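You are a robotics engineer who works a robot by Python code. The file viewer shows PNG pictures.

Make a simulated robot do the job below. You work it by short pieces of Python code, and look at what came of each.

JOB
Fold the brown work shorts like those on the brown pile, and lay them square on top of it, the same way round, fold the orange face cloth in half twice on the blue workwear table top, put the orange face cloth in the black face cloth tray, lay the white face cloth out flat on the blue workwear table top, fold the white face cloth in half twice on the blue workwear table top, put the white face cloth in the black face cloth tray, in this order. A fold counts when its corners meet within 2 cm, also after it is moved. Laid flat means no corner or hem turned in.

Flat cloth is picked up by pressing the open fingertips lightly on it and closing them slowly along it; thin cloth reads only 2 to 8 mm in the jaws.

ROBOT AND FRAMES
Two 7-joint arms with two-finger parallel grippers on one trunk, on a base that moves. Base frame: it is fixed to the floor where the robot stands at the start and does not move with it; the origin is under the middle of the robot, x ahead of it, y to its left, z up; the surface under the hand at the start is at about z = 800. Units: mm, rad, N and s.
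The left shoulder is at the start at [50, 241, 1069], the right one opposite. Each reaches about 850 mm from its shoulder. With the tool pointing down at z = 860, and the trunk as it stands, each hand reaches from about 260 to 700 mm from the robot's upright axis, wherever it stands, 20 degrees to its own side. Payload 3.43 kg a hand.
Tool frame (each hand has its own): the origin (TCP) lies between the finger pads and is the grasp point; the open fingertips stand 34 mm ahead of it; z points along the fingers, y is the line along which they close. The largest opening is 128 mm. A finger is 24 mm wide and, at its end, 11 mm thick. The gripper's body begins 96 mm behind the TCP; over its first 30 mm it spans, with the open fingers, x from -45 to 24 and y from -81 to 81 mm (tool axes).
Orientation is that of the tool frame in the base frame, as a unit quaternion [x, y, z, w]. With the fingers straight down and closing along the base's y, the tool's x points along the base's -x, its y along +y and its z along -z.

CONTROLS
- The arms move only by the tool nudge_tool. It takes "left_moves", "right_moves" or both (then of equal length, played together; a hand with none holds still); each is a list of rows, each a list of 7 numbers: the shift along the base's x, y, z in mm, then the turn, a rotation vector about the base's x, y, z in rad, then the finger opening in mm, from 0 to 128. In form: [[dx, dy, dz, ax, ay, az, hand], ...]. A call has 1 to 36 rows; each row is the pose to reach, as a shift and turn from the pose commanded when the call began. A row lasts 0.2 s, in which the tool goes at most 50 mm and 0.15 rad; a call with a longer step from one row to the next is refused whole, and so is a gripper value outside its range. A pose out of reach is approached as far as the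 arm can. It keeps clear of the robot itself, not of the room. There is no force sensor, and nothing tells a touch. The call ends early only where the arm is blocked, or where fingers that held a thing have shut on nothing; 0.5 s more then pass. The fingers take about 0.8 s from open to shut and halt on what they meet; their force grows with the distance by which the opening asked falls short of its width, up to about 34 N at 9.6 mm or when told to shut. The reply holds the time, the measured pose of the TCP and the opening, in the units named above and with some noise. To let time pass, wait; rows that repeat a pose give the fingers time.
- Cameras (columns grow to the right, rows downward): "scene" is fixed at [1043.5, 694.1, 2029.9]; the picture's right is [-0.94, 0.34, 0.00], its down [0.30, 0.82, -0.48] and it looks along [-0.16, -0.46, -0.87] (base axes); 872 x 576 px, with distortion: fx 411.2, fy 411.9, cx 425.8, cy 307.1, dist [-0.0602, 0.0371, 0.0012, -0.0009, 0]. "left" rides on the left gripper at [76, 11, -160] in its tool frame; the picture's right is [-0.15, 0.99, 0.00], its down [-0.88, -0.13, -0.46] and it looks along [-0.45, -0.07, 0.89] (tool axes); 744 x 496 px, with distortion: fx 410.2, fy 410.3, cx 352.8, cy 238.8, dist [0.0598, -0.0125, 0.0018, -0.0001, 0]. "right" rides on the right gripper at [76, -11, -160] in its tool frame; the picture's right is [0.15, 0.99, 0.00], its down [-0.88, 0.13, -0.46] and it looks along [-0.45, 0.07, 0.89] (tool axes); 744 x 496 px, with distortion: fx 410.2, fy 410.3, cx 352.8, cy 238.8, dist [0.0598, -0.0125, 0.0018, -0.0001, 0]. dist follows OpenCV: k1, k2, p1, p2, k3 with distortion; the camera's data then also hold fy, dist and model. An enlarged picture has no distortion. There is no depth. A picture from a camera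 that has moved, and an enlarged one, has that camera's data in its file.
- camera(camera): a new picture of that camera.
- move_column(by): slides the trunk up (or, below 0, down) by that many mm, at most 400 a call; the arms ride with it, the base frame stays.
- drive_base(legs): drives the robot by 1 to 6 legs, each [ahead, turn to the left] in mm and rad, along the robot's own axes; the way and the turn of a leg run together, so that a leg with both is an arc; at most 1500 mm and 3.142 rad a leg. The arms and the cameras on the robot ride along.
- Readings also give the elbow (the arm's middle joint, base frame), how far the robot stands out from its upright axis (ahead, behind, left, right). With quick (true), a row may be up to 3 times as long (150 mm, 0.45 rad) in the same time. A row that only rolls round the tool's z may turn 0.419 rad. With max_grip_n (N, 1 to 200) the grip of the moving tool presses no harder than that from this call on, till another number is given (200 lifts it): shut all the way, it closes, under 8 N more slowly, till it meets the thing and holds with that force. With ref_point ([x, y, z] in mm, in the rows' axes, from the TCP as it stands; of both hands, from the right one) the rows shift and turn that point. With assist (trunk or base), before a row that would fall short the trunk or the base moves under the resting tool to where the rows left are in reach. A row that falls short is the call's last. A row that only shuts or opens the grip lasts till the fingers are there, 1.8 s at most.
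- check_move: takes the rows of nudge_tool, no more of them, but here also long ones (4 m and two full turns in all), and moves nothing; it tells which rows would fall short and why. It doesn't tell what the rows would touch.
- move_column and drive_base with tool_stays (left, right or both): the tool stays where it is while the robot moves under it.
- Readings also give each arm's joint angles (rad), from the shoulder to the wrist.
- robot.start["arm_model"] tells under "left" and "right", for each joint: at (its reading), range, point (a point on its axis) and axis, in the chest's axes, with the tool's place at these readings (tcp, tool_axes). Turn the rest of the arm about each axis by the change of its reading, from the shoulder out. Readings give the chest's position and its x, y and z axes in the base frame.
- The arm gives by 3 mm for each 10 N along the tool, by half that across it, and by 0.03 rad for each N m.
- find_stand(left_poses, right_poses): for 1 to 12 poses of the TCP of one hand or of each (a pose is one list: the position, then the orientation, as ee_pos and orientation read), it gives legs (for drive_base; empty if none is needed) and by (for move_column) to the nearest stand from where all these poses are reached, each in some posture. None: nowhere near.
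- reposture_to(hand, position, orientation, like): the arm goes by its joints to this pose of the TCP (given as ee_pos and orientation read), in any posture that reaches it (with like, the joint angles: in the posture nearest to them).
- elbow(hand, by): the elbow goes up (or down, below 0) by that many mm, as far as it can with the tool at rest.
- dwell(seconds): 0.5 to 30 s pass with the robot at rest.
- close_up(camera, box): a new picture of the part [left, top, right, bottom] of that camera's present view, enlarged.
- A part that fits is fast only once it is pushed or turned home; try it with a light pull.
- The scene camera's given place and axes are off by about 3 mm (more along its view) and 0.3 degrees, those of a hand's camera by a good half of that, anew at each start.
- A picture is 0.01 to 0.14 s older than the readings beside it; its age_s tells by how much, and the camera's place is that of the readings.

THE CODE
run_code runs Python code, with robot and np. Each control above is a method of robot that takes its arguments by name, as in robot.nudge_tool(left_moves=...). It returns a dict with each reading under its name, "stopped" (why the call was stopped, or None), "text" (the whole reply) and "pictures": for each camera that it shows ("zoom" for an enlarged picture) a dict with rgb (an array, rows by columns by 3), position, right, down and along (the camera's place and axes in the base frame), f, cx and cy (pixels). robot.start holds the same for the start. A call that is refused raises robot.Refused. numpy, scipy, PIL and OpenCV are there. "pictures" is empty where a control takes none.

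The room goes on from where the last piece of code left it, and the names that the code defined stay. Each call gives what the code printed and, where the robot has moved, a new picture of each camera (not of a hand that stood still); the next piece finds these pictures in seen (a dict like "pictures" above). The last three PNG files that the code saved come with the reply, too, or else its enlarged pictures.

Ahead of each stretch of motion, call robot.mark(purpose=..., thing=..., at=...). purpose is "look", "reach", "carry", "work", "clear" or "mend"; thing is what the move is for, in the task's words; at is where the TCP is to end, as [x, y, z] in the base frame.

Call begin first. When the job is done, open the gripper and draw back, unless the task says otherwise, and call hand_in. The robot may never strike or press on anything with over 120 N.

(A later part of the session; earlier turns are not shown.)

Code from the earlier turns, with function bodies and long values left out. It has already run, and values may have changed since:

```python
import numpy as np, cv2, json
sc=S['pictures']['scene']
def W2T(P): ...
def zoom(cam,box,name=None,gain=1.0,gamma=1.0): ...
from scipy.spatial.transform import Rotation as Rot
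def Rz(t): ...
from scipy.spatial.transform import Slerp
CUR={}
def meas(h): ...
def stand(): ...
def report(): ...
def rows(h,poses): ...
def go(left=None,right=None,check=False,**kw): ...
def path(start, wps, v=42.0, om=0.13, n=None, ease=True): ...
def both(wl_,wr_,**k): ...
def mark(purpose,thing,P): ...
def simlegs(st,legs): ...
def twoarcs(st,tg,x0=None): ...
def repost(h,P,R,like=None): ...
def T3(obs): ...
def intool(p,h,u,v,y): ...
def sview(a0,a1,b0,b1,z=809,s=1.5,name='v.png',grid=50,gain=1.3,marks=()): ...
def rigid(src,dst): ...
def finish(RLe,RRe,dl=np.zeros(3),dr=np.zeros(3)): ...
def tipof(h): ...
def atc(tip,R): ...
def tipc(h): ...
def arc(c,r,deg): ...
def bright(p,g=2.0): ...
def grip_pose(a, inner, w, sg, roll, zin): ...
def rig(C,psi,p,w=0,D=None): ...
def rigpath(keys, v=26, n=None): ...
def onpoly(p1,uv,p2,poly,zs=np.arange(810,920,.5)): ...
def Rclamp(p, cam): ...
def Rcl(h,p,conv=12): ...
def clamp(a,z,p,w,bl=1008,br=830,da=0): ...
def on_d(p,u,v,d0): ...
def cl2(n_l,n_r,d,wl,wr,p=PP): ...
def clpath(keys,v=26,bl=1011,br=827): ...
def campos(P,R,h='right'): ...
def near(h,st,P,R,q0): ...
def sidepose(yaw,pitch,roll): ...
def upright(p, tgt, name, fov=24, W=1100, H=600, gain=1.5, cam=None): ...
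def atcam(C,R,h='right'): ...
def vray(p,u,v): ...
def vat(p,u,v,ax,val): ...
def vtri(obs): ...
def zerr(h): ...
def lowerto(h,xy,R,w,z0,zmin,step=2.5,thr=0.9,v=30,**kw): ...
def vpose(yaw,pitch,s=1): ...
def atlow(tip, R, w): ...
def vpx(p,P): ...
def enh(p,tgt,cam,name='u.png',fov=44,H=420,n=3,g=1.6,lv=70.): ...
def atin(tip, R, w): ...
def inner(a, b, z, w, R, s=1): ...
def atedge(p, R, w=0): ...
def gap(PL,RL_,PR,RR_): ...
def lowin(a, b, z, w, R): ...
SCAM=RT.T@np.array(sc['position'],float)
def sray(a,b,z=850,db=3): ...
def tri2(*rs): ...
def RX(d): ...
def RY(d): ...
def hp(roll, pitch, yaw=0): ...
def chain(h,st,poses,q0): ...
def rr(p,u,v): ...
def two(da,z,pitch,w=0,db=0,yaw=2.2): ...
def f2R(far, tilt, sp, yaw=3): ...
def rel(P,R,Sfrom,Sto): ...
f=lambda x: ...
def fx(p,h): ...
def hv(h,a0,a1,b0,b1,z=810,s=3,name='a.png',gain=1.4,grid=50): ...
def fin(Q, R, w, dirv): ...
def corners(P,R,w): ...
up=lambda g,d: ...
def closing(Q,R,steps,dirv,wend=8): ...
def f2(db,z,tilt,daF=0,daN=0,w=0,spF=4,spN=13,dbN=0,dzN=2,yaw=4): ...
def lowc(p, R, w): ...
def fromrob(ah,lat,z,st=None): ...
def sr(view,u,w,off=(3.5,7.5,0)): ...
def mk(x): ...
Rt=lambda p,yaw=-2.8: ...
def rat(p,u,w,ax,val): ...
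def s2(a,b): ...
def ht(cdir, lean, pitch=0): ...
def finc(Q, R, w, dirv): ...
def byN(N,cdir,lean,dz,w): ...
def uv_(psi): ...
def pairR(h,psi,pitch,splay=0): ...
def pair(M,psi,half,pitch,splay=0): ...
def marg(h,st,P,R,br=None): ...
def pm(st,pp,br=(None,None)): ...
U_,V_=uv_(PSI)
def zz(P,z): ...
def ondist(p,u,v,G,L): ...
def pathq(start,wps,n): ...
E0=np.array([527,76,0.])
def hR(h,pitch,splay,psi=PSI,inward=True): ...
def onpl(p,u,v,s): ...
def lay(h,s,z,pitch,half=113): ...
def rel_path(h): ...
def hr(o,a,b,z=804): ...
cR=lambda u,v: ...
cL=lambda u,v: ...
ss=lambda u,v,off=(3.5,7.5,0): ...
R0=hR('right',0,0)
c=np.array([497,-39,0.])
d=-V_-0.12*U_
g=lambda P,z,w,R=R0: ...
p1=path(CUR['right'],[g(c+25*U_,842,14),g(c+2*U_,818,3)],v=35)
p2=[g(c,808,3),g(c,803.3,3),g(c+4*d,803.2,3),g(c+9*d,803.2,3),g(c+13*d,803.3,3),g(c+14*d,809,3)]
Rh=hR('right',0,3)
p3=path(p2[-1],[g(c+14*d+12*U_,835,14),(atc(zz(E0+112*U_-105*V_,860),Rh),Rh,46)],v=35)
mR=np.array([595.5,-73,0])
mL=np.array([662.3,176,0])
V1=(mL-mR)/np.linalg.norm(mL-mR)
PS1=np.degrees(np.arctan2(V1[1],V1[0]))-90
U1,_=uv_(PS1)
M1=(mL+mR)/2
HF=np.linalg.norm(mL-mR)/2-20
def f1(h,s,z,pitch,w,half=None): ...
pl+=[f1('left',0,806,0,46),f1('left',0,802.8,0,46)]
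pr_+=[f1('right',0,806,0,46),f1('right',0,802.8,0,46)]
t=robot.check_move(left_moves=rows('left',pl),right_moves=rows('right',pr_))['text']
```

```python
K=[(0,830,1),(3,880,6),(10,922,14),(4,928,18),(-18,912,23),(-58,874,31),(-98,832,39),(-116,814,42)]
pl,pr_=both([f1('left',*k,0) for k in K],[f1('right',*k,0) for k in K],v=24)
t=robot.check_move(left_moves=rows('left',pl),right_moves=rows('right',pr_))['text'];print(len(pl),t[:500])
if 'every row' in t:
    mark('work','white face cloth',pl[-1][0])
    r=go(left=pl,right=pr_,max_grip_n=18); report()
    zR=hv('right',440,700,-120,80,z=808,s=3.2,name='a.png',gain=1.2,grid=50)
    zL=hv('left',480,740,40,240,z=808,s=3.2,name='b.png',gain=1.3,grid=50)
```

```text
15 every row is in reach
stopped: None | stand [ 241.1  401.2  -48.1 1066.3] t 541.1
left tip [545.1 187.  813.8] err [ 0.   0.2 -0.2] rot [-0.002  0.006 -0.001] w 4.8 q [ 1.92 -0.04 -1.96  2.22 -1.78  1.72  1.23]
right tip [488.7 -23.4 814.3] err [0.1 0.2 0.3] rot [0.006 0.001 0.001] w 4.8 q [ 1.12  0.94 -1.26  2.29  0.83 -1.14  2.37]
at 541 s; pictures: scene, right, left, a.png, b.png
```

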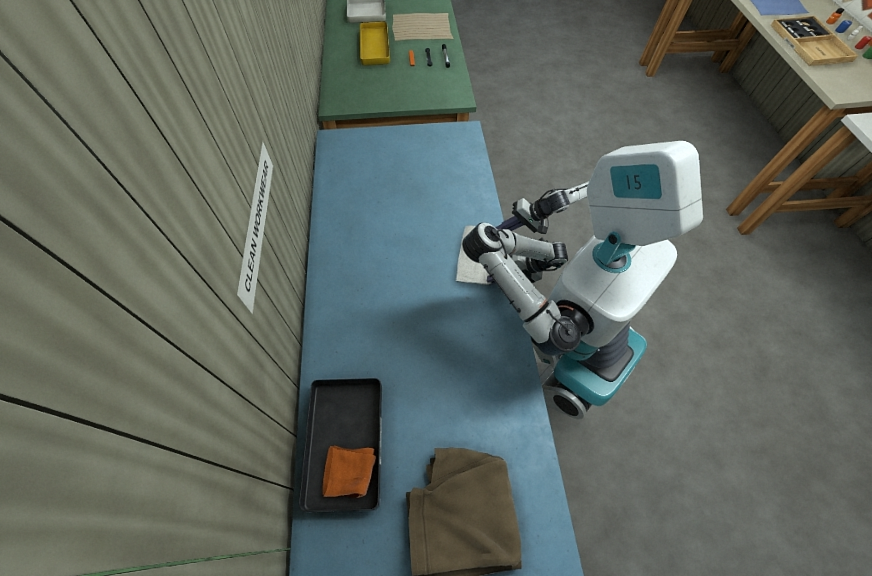

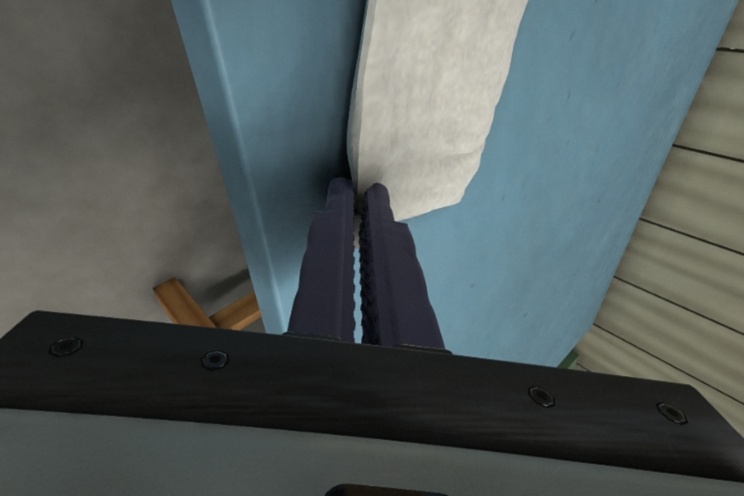

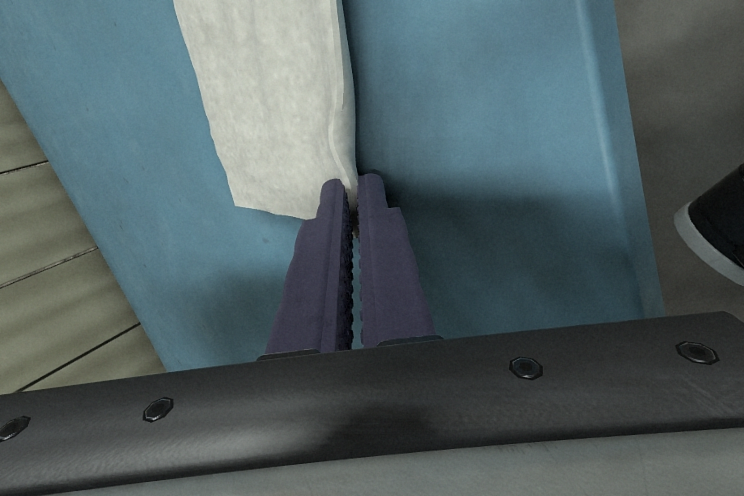

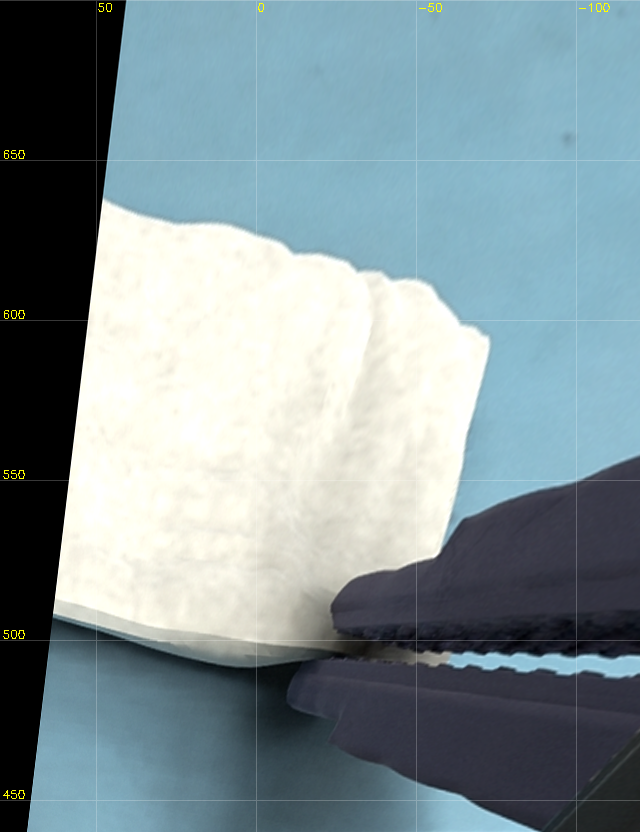

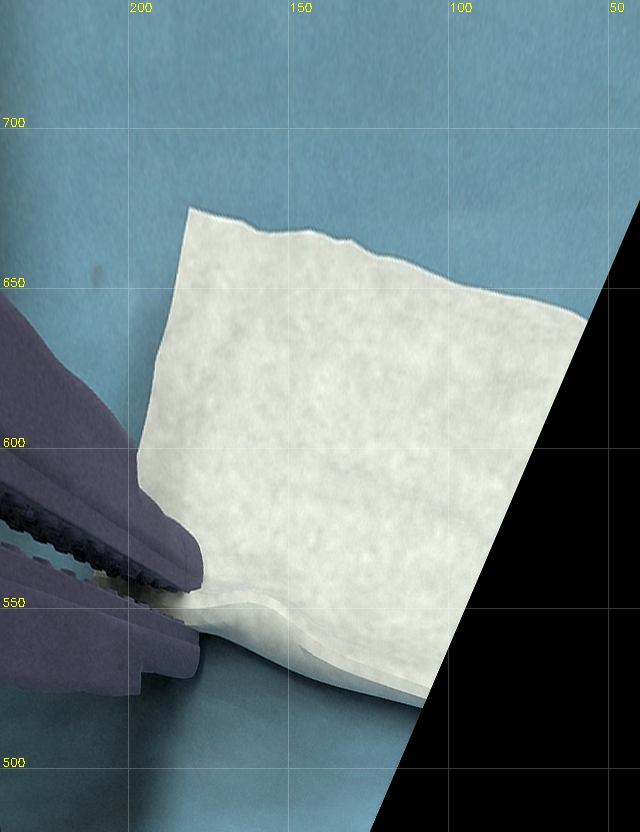

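```python
z=sview(480,720,-120,240,z=808,s=3,name='v.png',grid=50,gain=1.1)
vs=upright(sc,(640,175,805),'a.png',fov=6,W=900,H=700,gain=1.1,cam='scene')
```

```text
at 541 s; pictures: v.png, a.png
```

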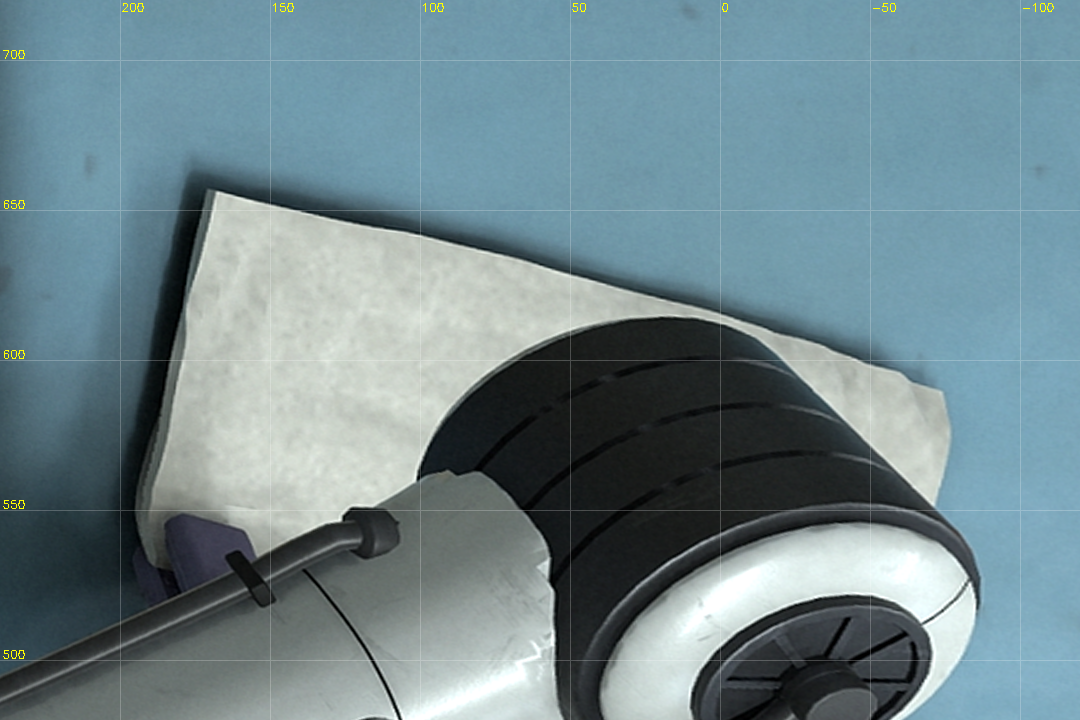

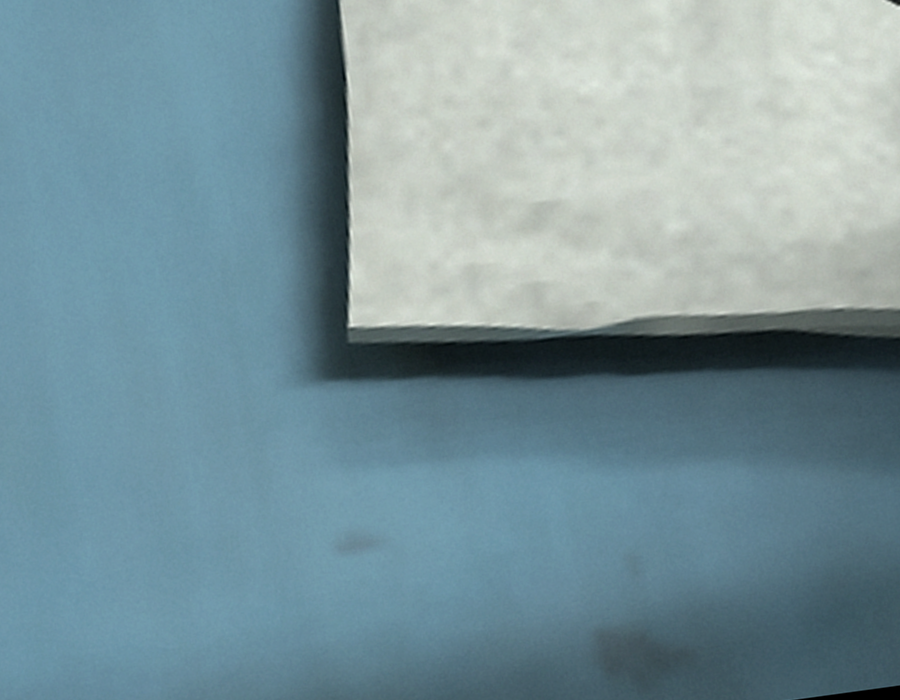

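```python
vs=upright(sc,(590,190,805),'a.png',fov=6.5,W=1000,H=500,gain=1.6,cam='scene')
zoom('left',[200,0,420,240],'b.png',gain=1.3)
zoom('right',[300,0,540,240],'v.png',gain=1.0)
print(tri2(hr(W2T(zL['position']),740-208/3.2,240-189/3.2,808),(SCAM+[3,6,0],np.array([720-190/3,240-215/3,808])-SCAM)))
print(tri2(hr(W2T(zR['position']),700-340/3.2,80-490/3.2,808),(SCAM+[3.5,8,0],np.array([720-392/3,240-943/3,808])-SCAM)))
```

```text
(array([660.6, 179.2, 815.4]), [0.2, 0.2])
(array([592.1, -69.9, 807.6]), [2.5, 2.5])
at 541 s; pictures: a.png, b.png, v.png
```

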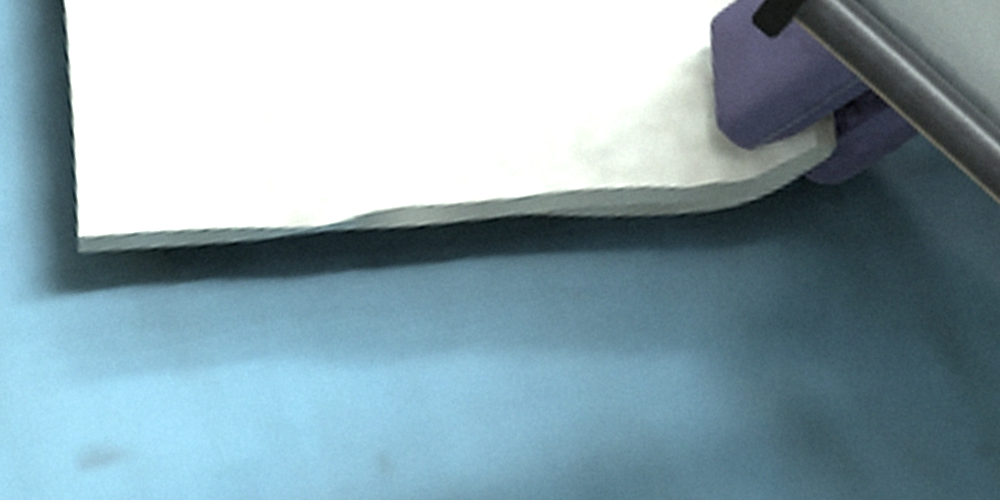

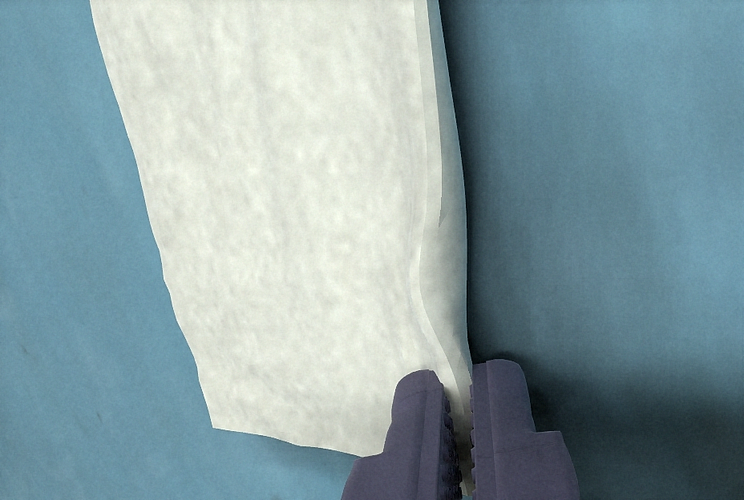

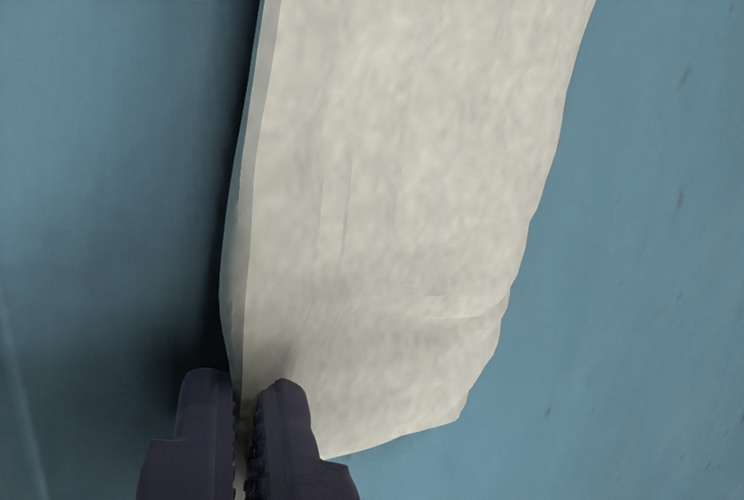

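```python
SC=M1-64*U1
def f2(h,t,z,tilt,w,half=44,sp=9,C=None,psi=None):
    # t: along the strip (+ toward the robot's left); tilt>0: wrists lean to +V
    C=SC if C is None else C; psi=PS1 if psi is None else psi; u,v=uv_(psi); sg=1 if h=='left' else -1
    R=pairR(h,psi-90,tilt,sp); return (atc(zz(C+t*v+sg*half*u,z),R),R,w)
def rel1(h):
    sg=1 if h=='left' else -1; P,R,_=CUR[h]; y=R[:,1]*np.sign(-R[:,1]@U1); Q=P+34*R[:,2]+y*2.4
    a=[fin(Q+[0,0,-1],R,14,-U1),fin(Q-3*U1+[0,0,-1.5],R,28,-U1),fin(Q-12*U1+[0,0,-.5],hR(h,39,0,PS1),38,-U1),fin(Q-24*U1+[0,0,6],hR(h,34,0,PS1),42,-U1)]
    R1=hR(h,22,0,PS1)
    Rm=Rz(np.radians(48))@hR(h,0,0,PS1); Rm=Slerp([0,1],Rot.from_matrix([R1,f2(h,0,0,0,0)[1]]))(.55).as_matrix()
    um,vm=uv_(PS1-45)
    w=[(atc(zz(M1-120*U1+sg*HF*V1,868),R1),R1,46),(atc(zz(SC-20*U1+sg*80*vm,885),Rm),Rm,52),f2(h,0,868,0,56,half=46)]
    return a,w
aL,wL=rel1('left');aR,wR=rel1('right')
n=max(len(path(aL[-1],wL,v=38)),len(path(aR[-1],wR,v=38)))
pl=aL+path(aL[-1],wL,n=n);pr_=aR+path(aR[-1],wR,n=n)
print(len(pl),len(pr_),[round(gap(a[0],a[1],b[0],b[1])) for a,b in zip(pl,pr_)],[round(float(corners(*p)[:,2].min()),1) for p in pl[:7]])
t=robot.check_move(left_moves=rows('left',pl),right_moves=rows('right',pr_))['text'];print(t[:700])
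```

```text
21 21 [66, 66, 66, 66, 67, 66, 65, 74, 78, 53, 53, 7, 11, 9, 21, 17, 28, 39, 45, 46, 44] [804.0, 803.5, 805.0, 812.2, 832.7, 851.6, 858.3]
every row is in reach
at 541 s; pictures: scene
```

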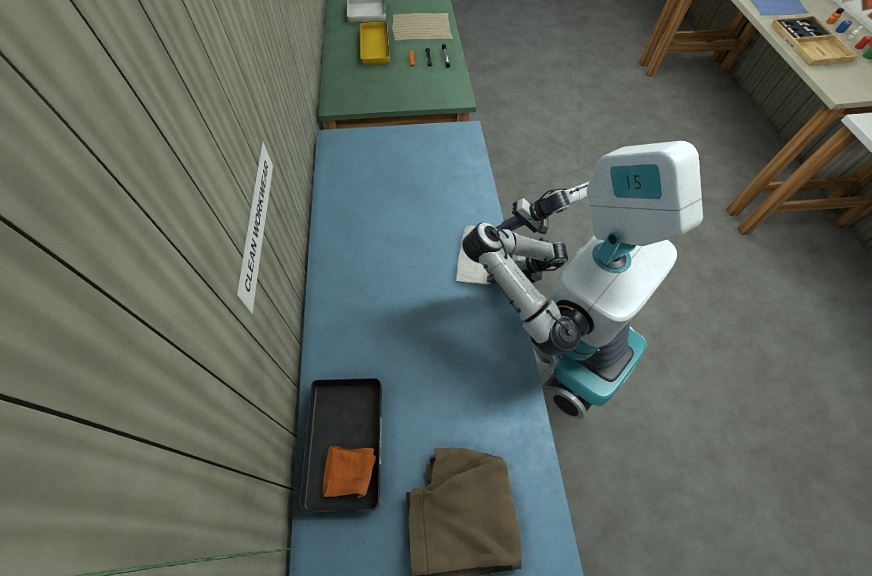

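```python
def rel1(h):
    sg=1 if h=='left' else -1; P,R,_=CUR[h]; y=R[:,1]*np.sign(-R[:,1]@U1); Q=P+34*R[:,2]+y*2.4
    a=[fin(Q+[0,0,-1],R,14,-U1),fin(Q-3*U1+[0,0,-1.5],R,28,-U1),fin(Q-12*U1+[0,0,-.5],hR(h,39,0,PS1),38,-U1),fin(Q-24*U1+[0,0,6],hR(h,34,0,PS1),42,-U1)]
    R1=hR(h,24,0,PS1); sl=Slerp([0,1],Rot.from_matrix([R1,f2(h,0,0,0,0)[1]]))
    w=[(atc(zz(M1-122*U1+sg*HF*V1,862),R1),R1,46)]
    for k,ang,rad,s in ((.35,18,112,-100),(.7,45,108,-75),(.92,72,76,-66)):
        Rm=sl(k).as_matrix(); w.append((atc(zz(M1+s*U1+sg*rad*uv_(PS1-ang)[1],878),Rm),Rm,52))
    return a,w+[f2(h,0,868,0,56,half=46)]
aL,wL=rel1('left');aR,wR=rel1('right')
n=max(len(path(aL[-1],wL,v=38)),len(path(aR[-1],wR,v=38)))
pl=aL+path(aL[-1],wL,n=n);pr_=aR+path(aR[-1],wR,n=n)
gs=[round(gap(a[0],a[1],b[0],b[1])) for a,b in zip(pl,pr_)]
print(len(pl),len(pr_),gs,[round(float(corners(*p)[:,2].min()),1) for p in pl[:7]])
t=robot.check_move(left_moves=rows('left',pl),right_moves=rows('right',pr_))['text'];print(t[:700])
if 'every row' in t and min(gs)>38:
    mark('clear','white face cloth',pl[-1][0])
    r=go(left=pl,right=pr_,max_grip_n=200); report()
    z=sview(440,720,-120,240,z=810,s=3,name='v.png',grid=50,gain=1.1)
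    zR=hv('right',440,720,-120,240,z=810,s=3,name='a.png',gain=1.1,grid=50)
    zL=hv('left',440,720,-120,240,z=810,s=3,name='b.png',gain=1.2,grid=50)
```

```text
21 21 [66, 66, 66, 66, 66, 66, 68, 83, 90, 79, 86, 63, 59, 70, 68, 50, 52, 73, 85, 79, 44] [804.0, 803.5, 805.0, 812.2, 832.3, 847.9, 853.7]
every row is in reach
stopped: None | stand [ 241.1  401.2  -48.1 1066.1] t 546.0
left tip [623.   53.5 866. ] err [ 0.1  0.4 -0.1] rot [ 0.001  0.002 -0.002] w 55.9 q [ 1.8   0.25 -1.72  1.21 -1.18  1.57  1.52]
right tip [511.2  83.4 865.7] err [-0.   0.3 -0.4] rot [ 0.    -0.     0.004] w 56.5 q [ 1.56  0.32 -1.34  1.81  1.49 -1.7   0.9 ]
at 546 s; pictures: scene, right, left, v.png, a.png, b.png
```

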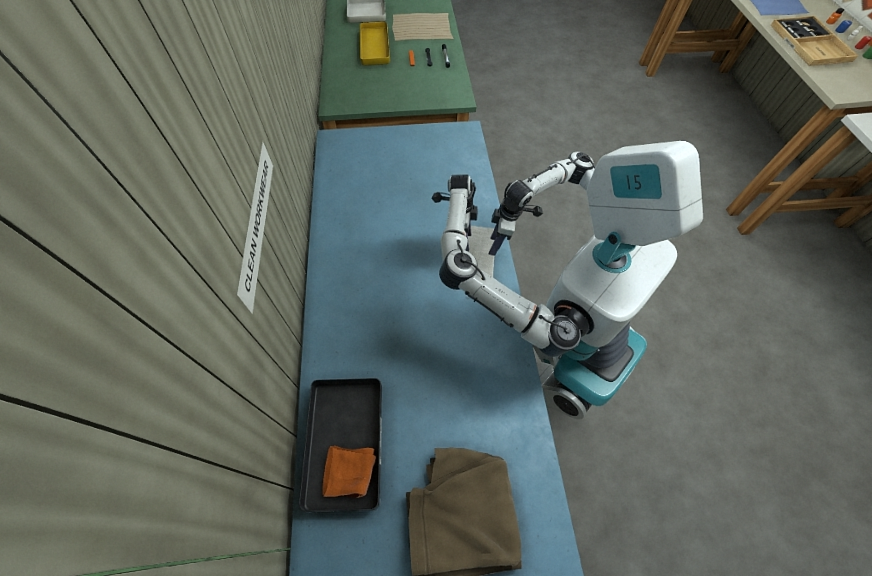

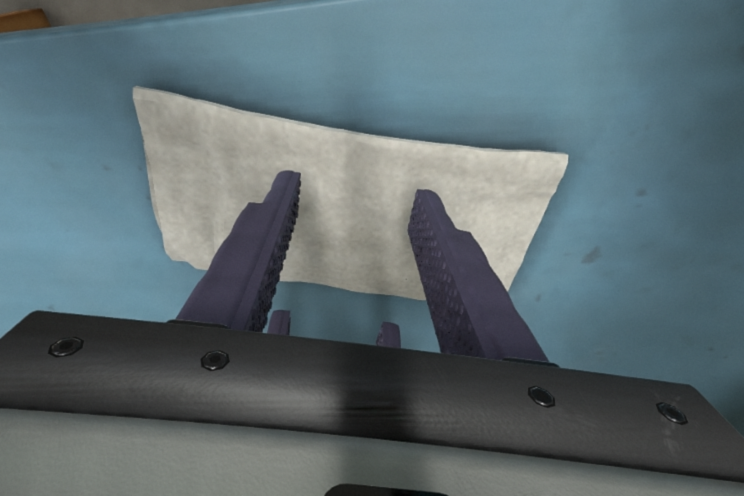

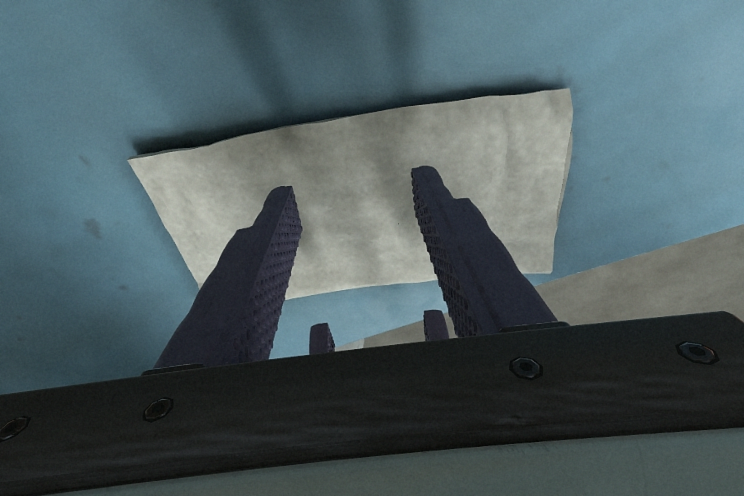

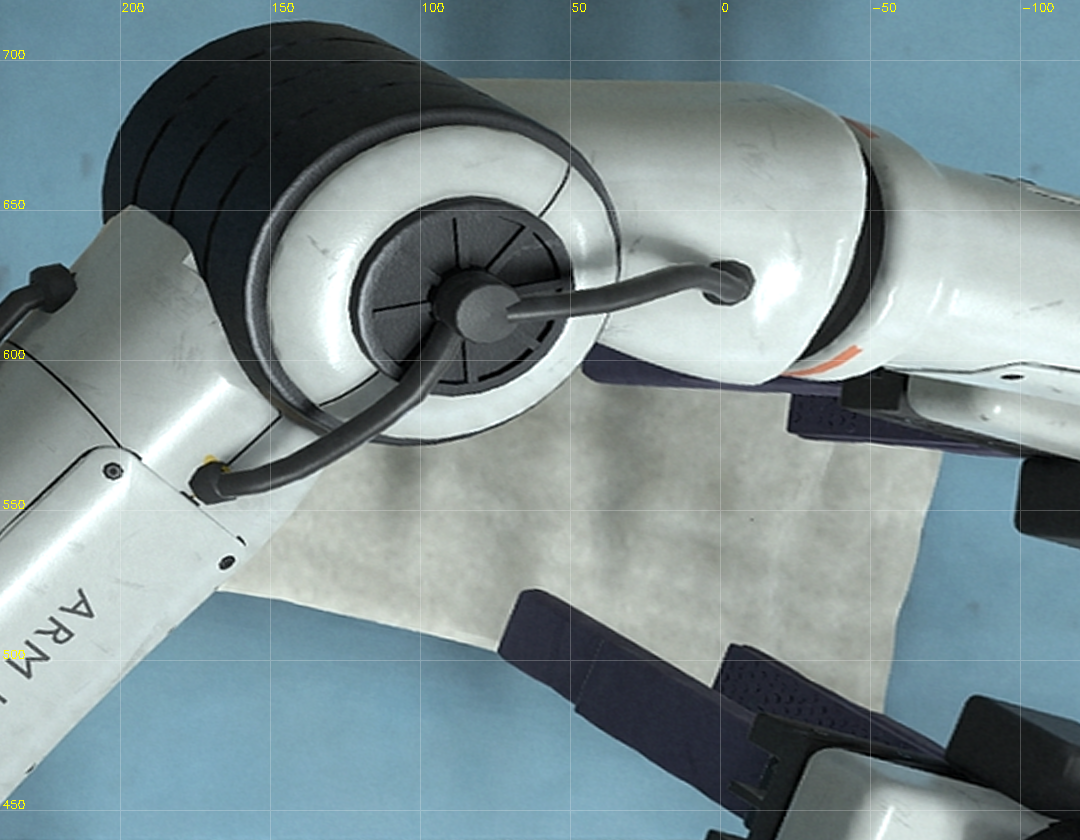

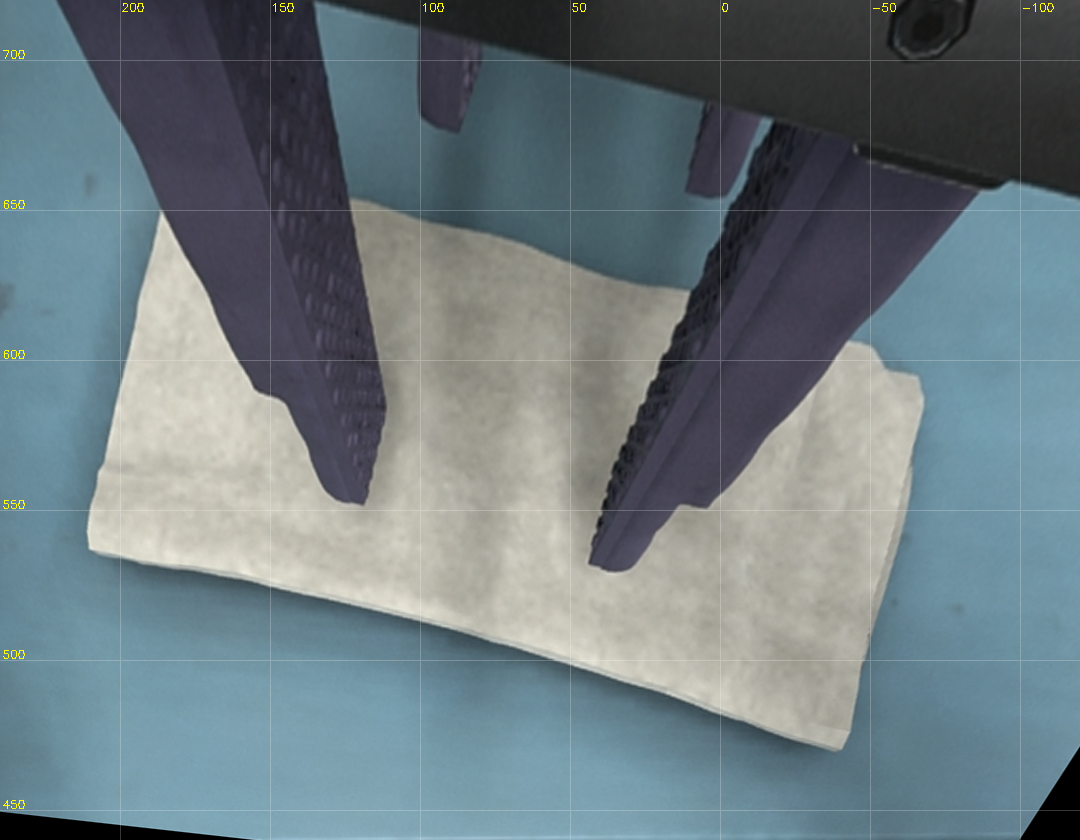

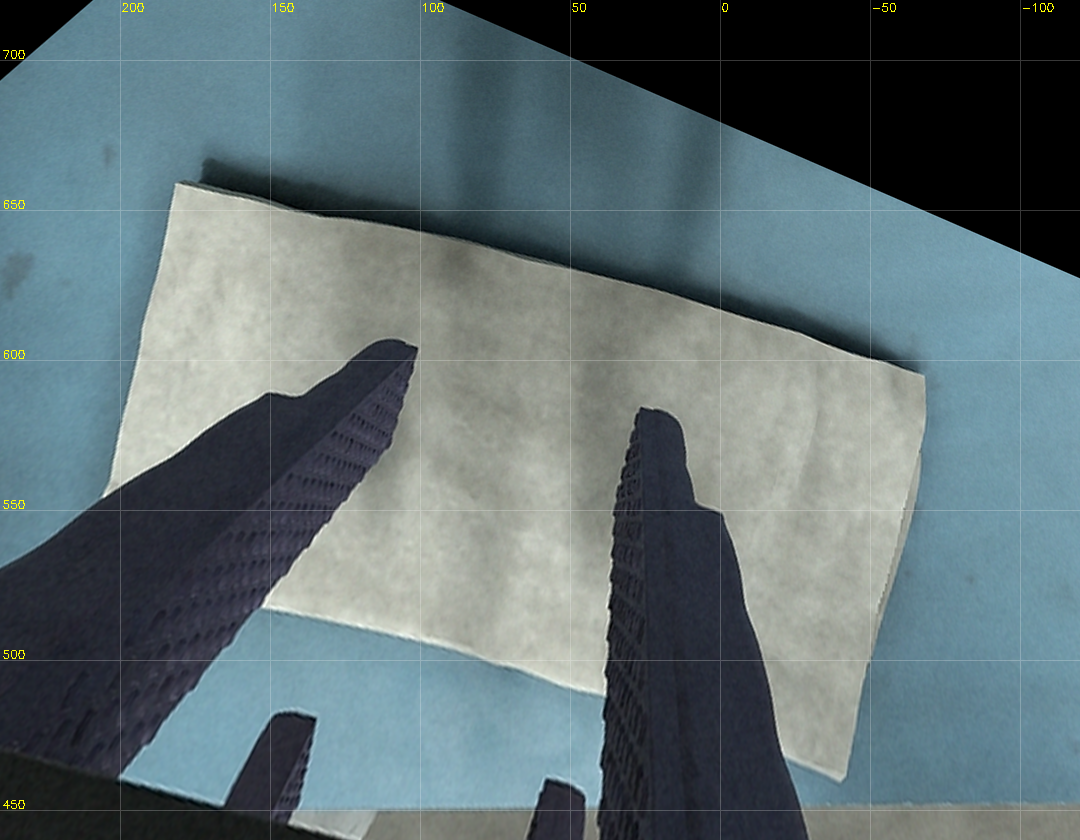

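```python
z1=zoom('left',[110,110,300,200],'a.png',gain=2.2,gamma=.6)
z2=zoom('left',[440,70,600,200],'b.png',gain=2.0,gamma=.6)
z3=zoom('right',[120,70,240,290],'v.png',gain=1.2)
print(W2T(z1['position']),W2T(z3['position']))
```

```text
[ 709.96162644   18.2742709  1047.5       ] [ 417.77456721   96.82732567 1046.3       ]
at 546 s; pictures: a.png, b.png, v.png
```

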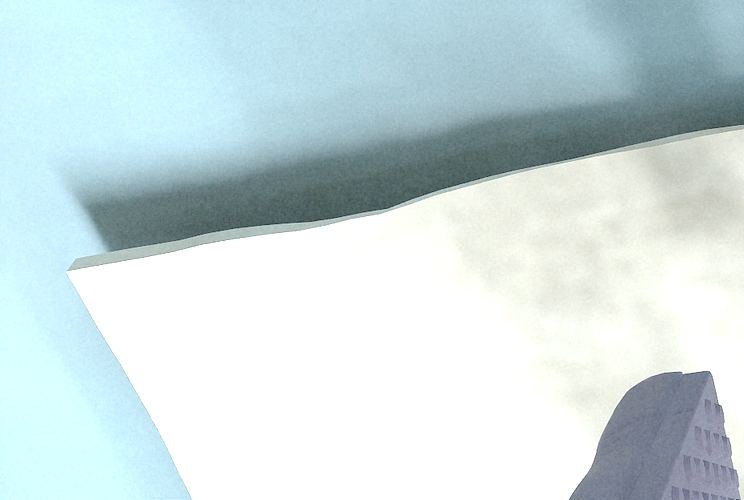

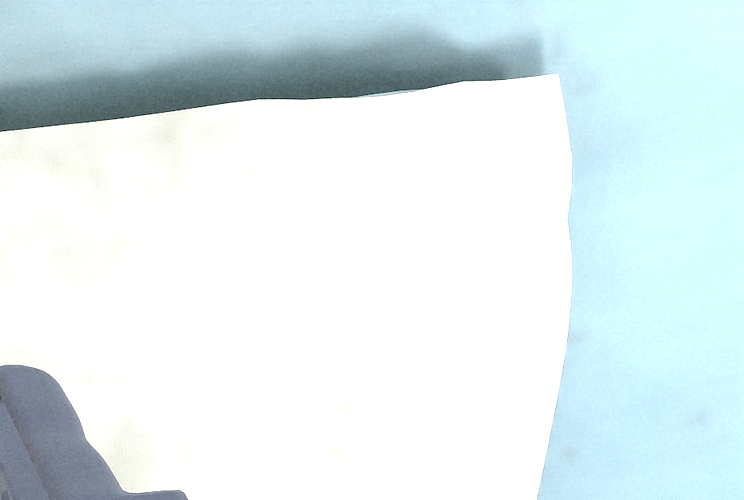

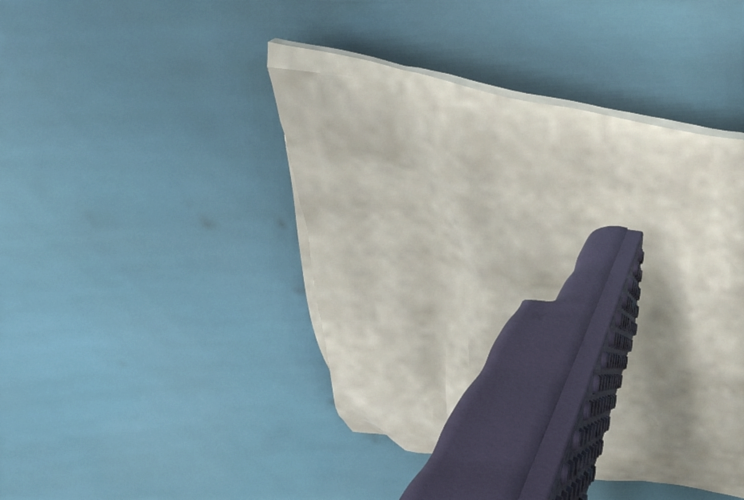

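```python
C2=M1-67*U1+1.5*V1
SP={'left':6,'right':14.5}
def F2(h,C,z,tilt,w,psi=PS1,half=41):
    u,v=uv_(psi); sg=1 if h=='left' else -1; R=pairR(h,psi-90,tilt,SP[h]); return (atc(zz(C+sg*half*u,z),R),R,w)
print(C2,gap(*F2('left',C2,809,0,0)[:2],*F2('right',C2,811,0,0)[:2]))
st=stand()
for psi in (-15,0,15):
  for tilt in (30,38):
    row=[]
    for a_,b_ in ((570,60),(570,90),(600,60),(600,90),(600,120),(630,90)):
        C=np.array([a_,b_,0.]); u,v=uv_(psi)
        m=[marg(h,st,*F2(h,C,822,tilt,0,psi)[:2],br=b)[0] for h,b in (('left',1),('right',-1))]
        m2=[marg(h,st,*F2(h,C-112*v,925,15,0,psi)[:2],br=b)[0] for h,b in (('left',1),('right',-1))]
        row.append(((a_,b_),np.round(m+m2,2).tolist()))
    print(psi,tilt,row)
```

```text
[564.576879    70.30920267   0.        ] 40.147673190785746
-15 30 [((570, 60), [0.73, 0.37, 0.45, 0.62]), ((570, 90), [0.62, 0.3, 0.56, 0.58]), ((600, 60), [0.81, 0.32, 0.46, 0.59]), ((600, 90), [0.7, 0.25, 0.57, 0.56]), ((600, 120), [0.6, 0.18, 0.67, 0.6]), ((630, 90), [0.78, 0.2, 0.57, 0.58])]
-15 38 [((570, 60), [0.65, 0.24, 0.45, 0.62]), ((570, 90), [0.55, 0.19, 0.56, 0.58]), ((600, 60), [0.73, 0.23, 0.46, 0.59]), ((600, 90), [0.63, 0.17, 0.57, 0.56]), ((600, 120), [0.53, 0.1, 0.67, 0.6]), ((630, 90), [0.71, 0.11, 0.57, 0.58])]
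0 30 [((570, 60), [0.58, 0.48, 0.53, 0.65]), ((570, 90), [0.47, 0.41, 0.62, 0.7]), ((600, 60), [0.64, 0.43, 0.53, 0.7]), ((600, 90), [0.54, 0.37, 0.63, 0.67]), ((600, 120), [0.44, 0.3, 0.65, 0.64]), ((630, 90), [0.62, 0.33, 0.63, 0.65])]
0 38 [((570, 60), [0.47, 0.4, 0.53, 0.65]), ((570, 90), [0.38, 0.33, 0.62, 0.7]), ((600, 60), [0.54, 0.36, 0.53, 0.7]), ((600, 90), [0.45, 0.29, 0.63, 0.67]), ((600, 120), [0.36, 0.22, 0.65, 0.64]), ((630, 90), [0.52, 0.24, 0.63, 0.65])]
15 30 [((570, 60), [0.46, 0.42, 0.59, 0.64]), ((570, 90), [0.36, 0.41, 0.69, 0.68]), ((600, 60), [0.52, 0.54, 0.59, 0.69]), ((600, 90), [0.41, 0.51, 0.66, 0.72]), ((600, 120), [0.32, 0.44, 0.64, 0.7]), ((630, 90), [0.48, 0.49, 0.62, 0.64])]
15 38 [((570, 60), [0.35, 0.38, 0.59, 0.64]), ((570, 90), [0.25, 0.38, 0.69, 0.68]), ((600, 60), [0.4, 0.49, 0.59, 0.69]), ((600, 90), [0.3, 0.42, 0.66, 0.72]), ((600, 120), [0.21, 0.35, 0.64, 0.7]), ((630, 90), [0.37, 0.38, 0.62, 0.64])]
at 546 s; pictures: none, as the robot has not moved
```

```python
ZL,ZR=808.2,809.6
pl,pr_=both([F2('left',C2,824,0,58)],[F2('right',C2,826,0,58)],v=24)
pl+=[F2('left',C2,814,0,58),F2('left',C2,ZL,0,58)]; pr_+=[F2('right',C2,815.5,0,58),F2('right',C2,ZR,0,58)]
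t=robot.check_move(left_moves=rows('left',pl),right_moves=rows('right',pr_))['text'];print(len(pl),t[:300])
if 'every row' in t:
    mark('reach','white face cloth',pl[-1][0])
    r=go(left=pl,right=pr_); report()
    zR=hv('right',440,720,-120,240,z=810,s=3,name='a.png',gain=1.1,grid=50)
    zL=hv('left',440,720,-120,240,z=810,s=3,name='b.png',gain=1.2,grid=50)
```

```text
5 every row is in reach
stopped: None | stand [ 241.1  401.2  -48.1 1066.1] t 547.7
left tip [615.6  57.1 807.6] err [-0.1  0.5  0.7] rot [-0.001  0.001 -0.003] w 57.8 q [ 1.73  0.26 -1.78  1.32 -1.28  1.44  1.59]
right tip [513.9  84.1 807.1] err [0.1 0.2 0.5] rot [0.003 0.004 0.002] w 56.5 q [ 1.44  0.38 -1.42  1.93  1.29 -1.56  0.95]
at 548 s; pictures: scene, right, left, a.png, b.png
```

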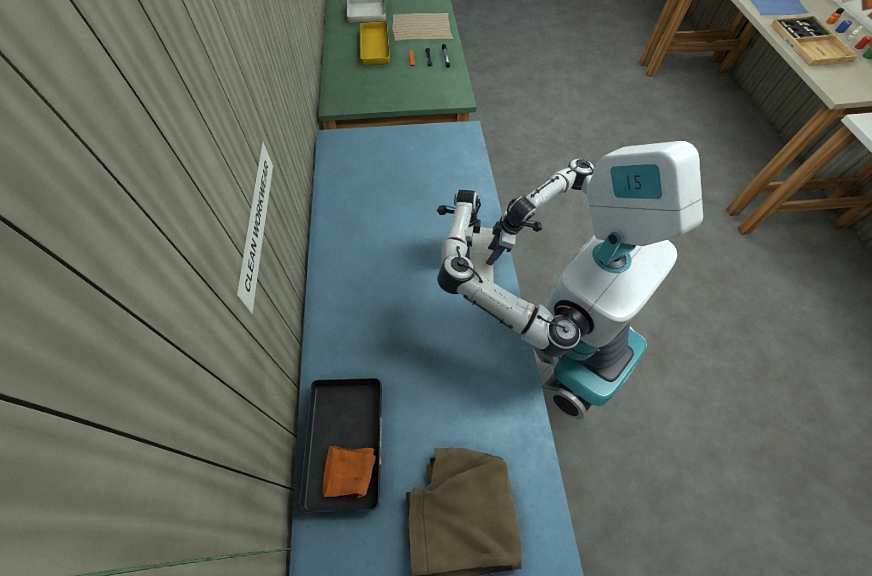

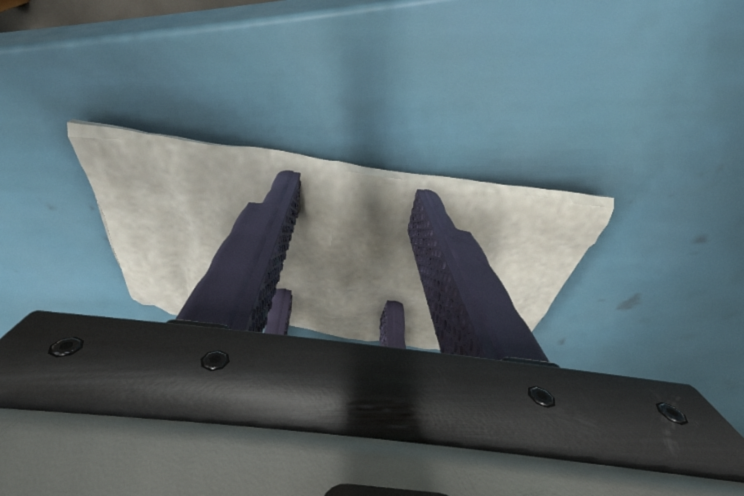

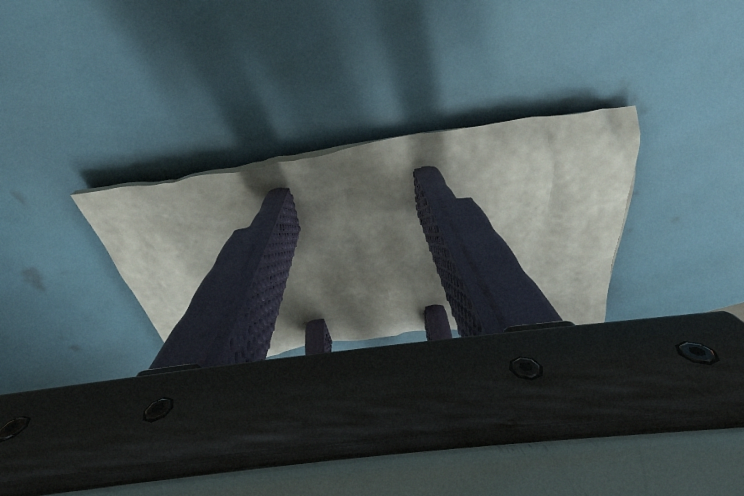

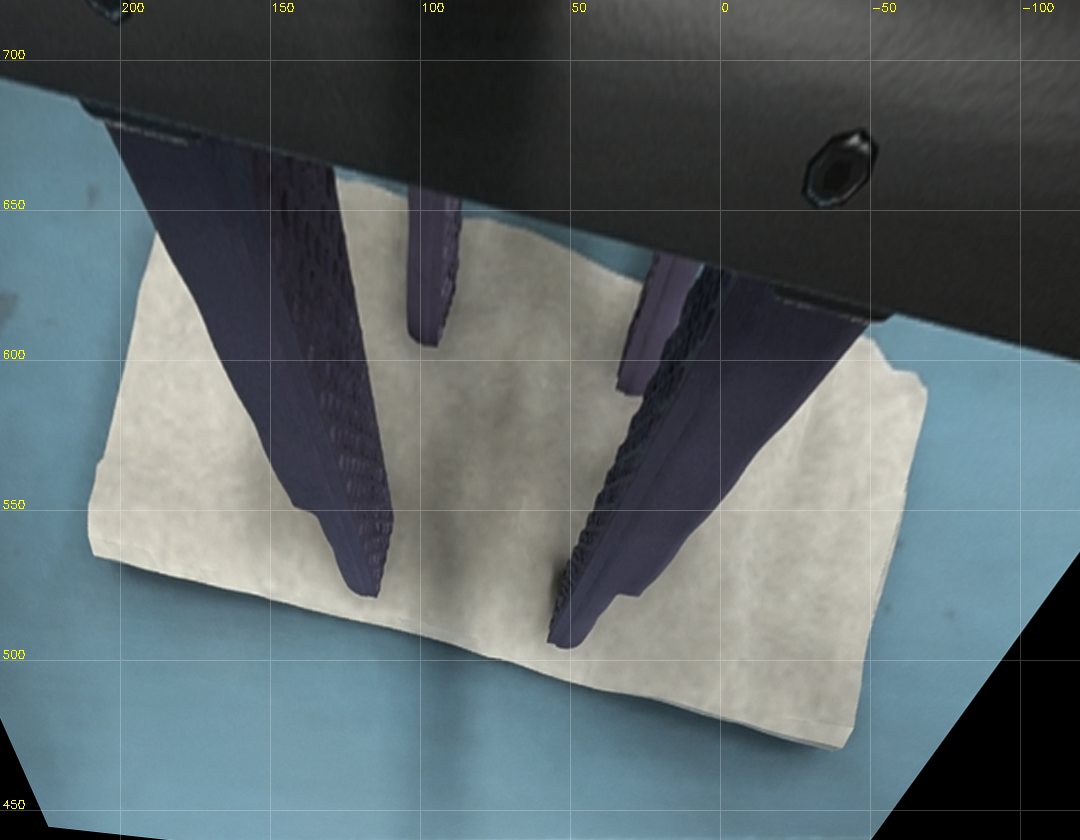

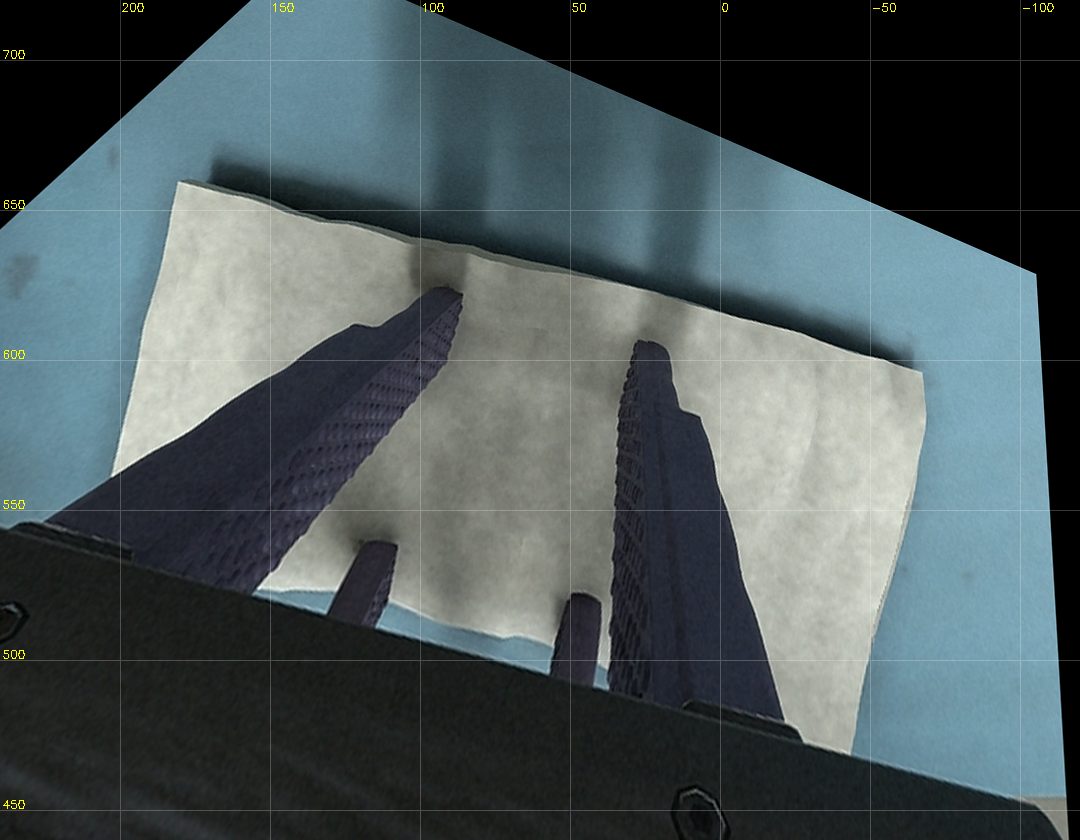

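```python
ZL,ZR=807.0,808.2
mark('work','white face cloth',CUR['left'][0])
r=go(left=[F2('left',C2,ZL,0,0)],right=[F2('right',C2,ZR,0,0)],max_grip_n=18); report()
zR=hv('right',440,720,-120,240,z=810,s=3,name='a.png',gain=1.1,grid=50)
zL=hv('left',440,720,-120,240,z=810,s=3,name='b.png',gain=1.2,grid=50)
z1=zoom('left',[270,100,450,240],'v.png',gain=1.6)
```

```text
stopped: None | stand [ 241.1  401.2  -48.1 1066.1] t 548.8
left tip [615.4  56.8 806.9] err [-0.3  0.2  1.2] rot [-0.003 -0.003 -0.003] w 43.0 q [ 1.73  0.26 -1.78  1.33 -1.28  1.44  1.6 ]
right tip [513.5  84.6 805.9] err [-0.3  0.7  0.7] rot [0.001 0.    0.004] w 38.9 q [ 1.44  0.38 -1.42  1.93  1.28 -1.56  0.95]
at 550 s; pictures: scene, right, left, a.png, b.png, v.png
```

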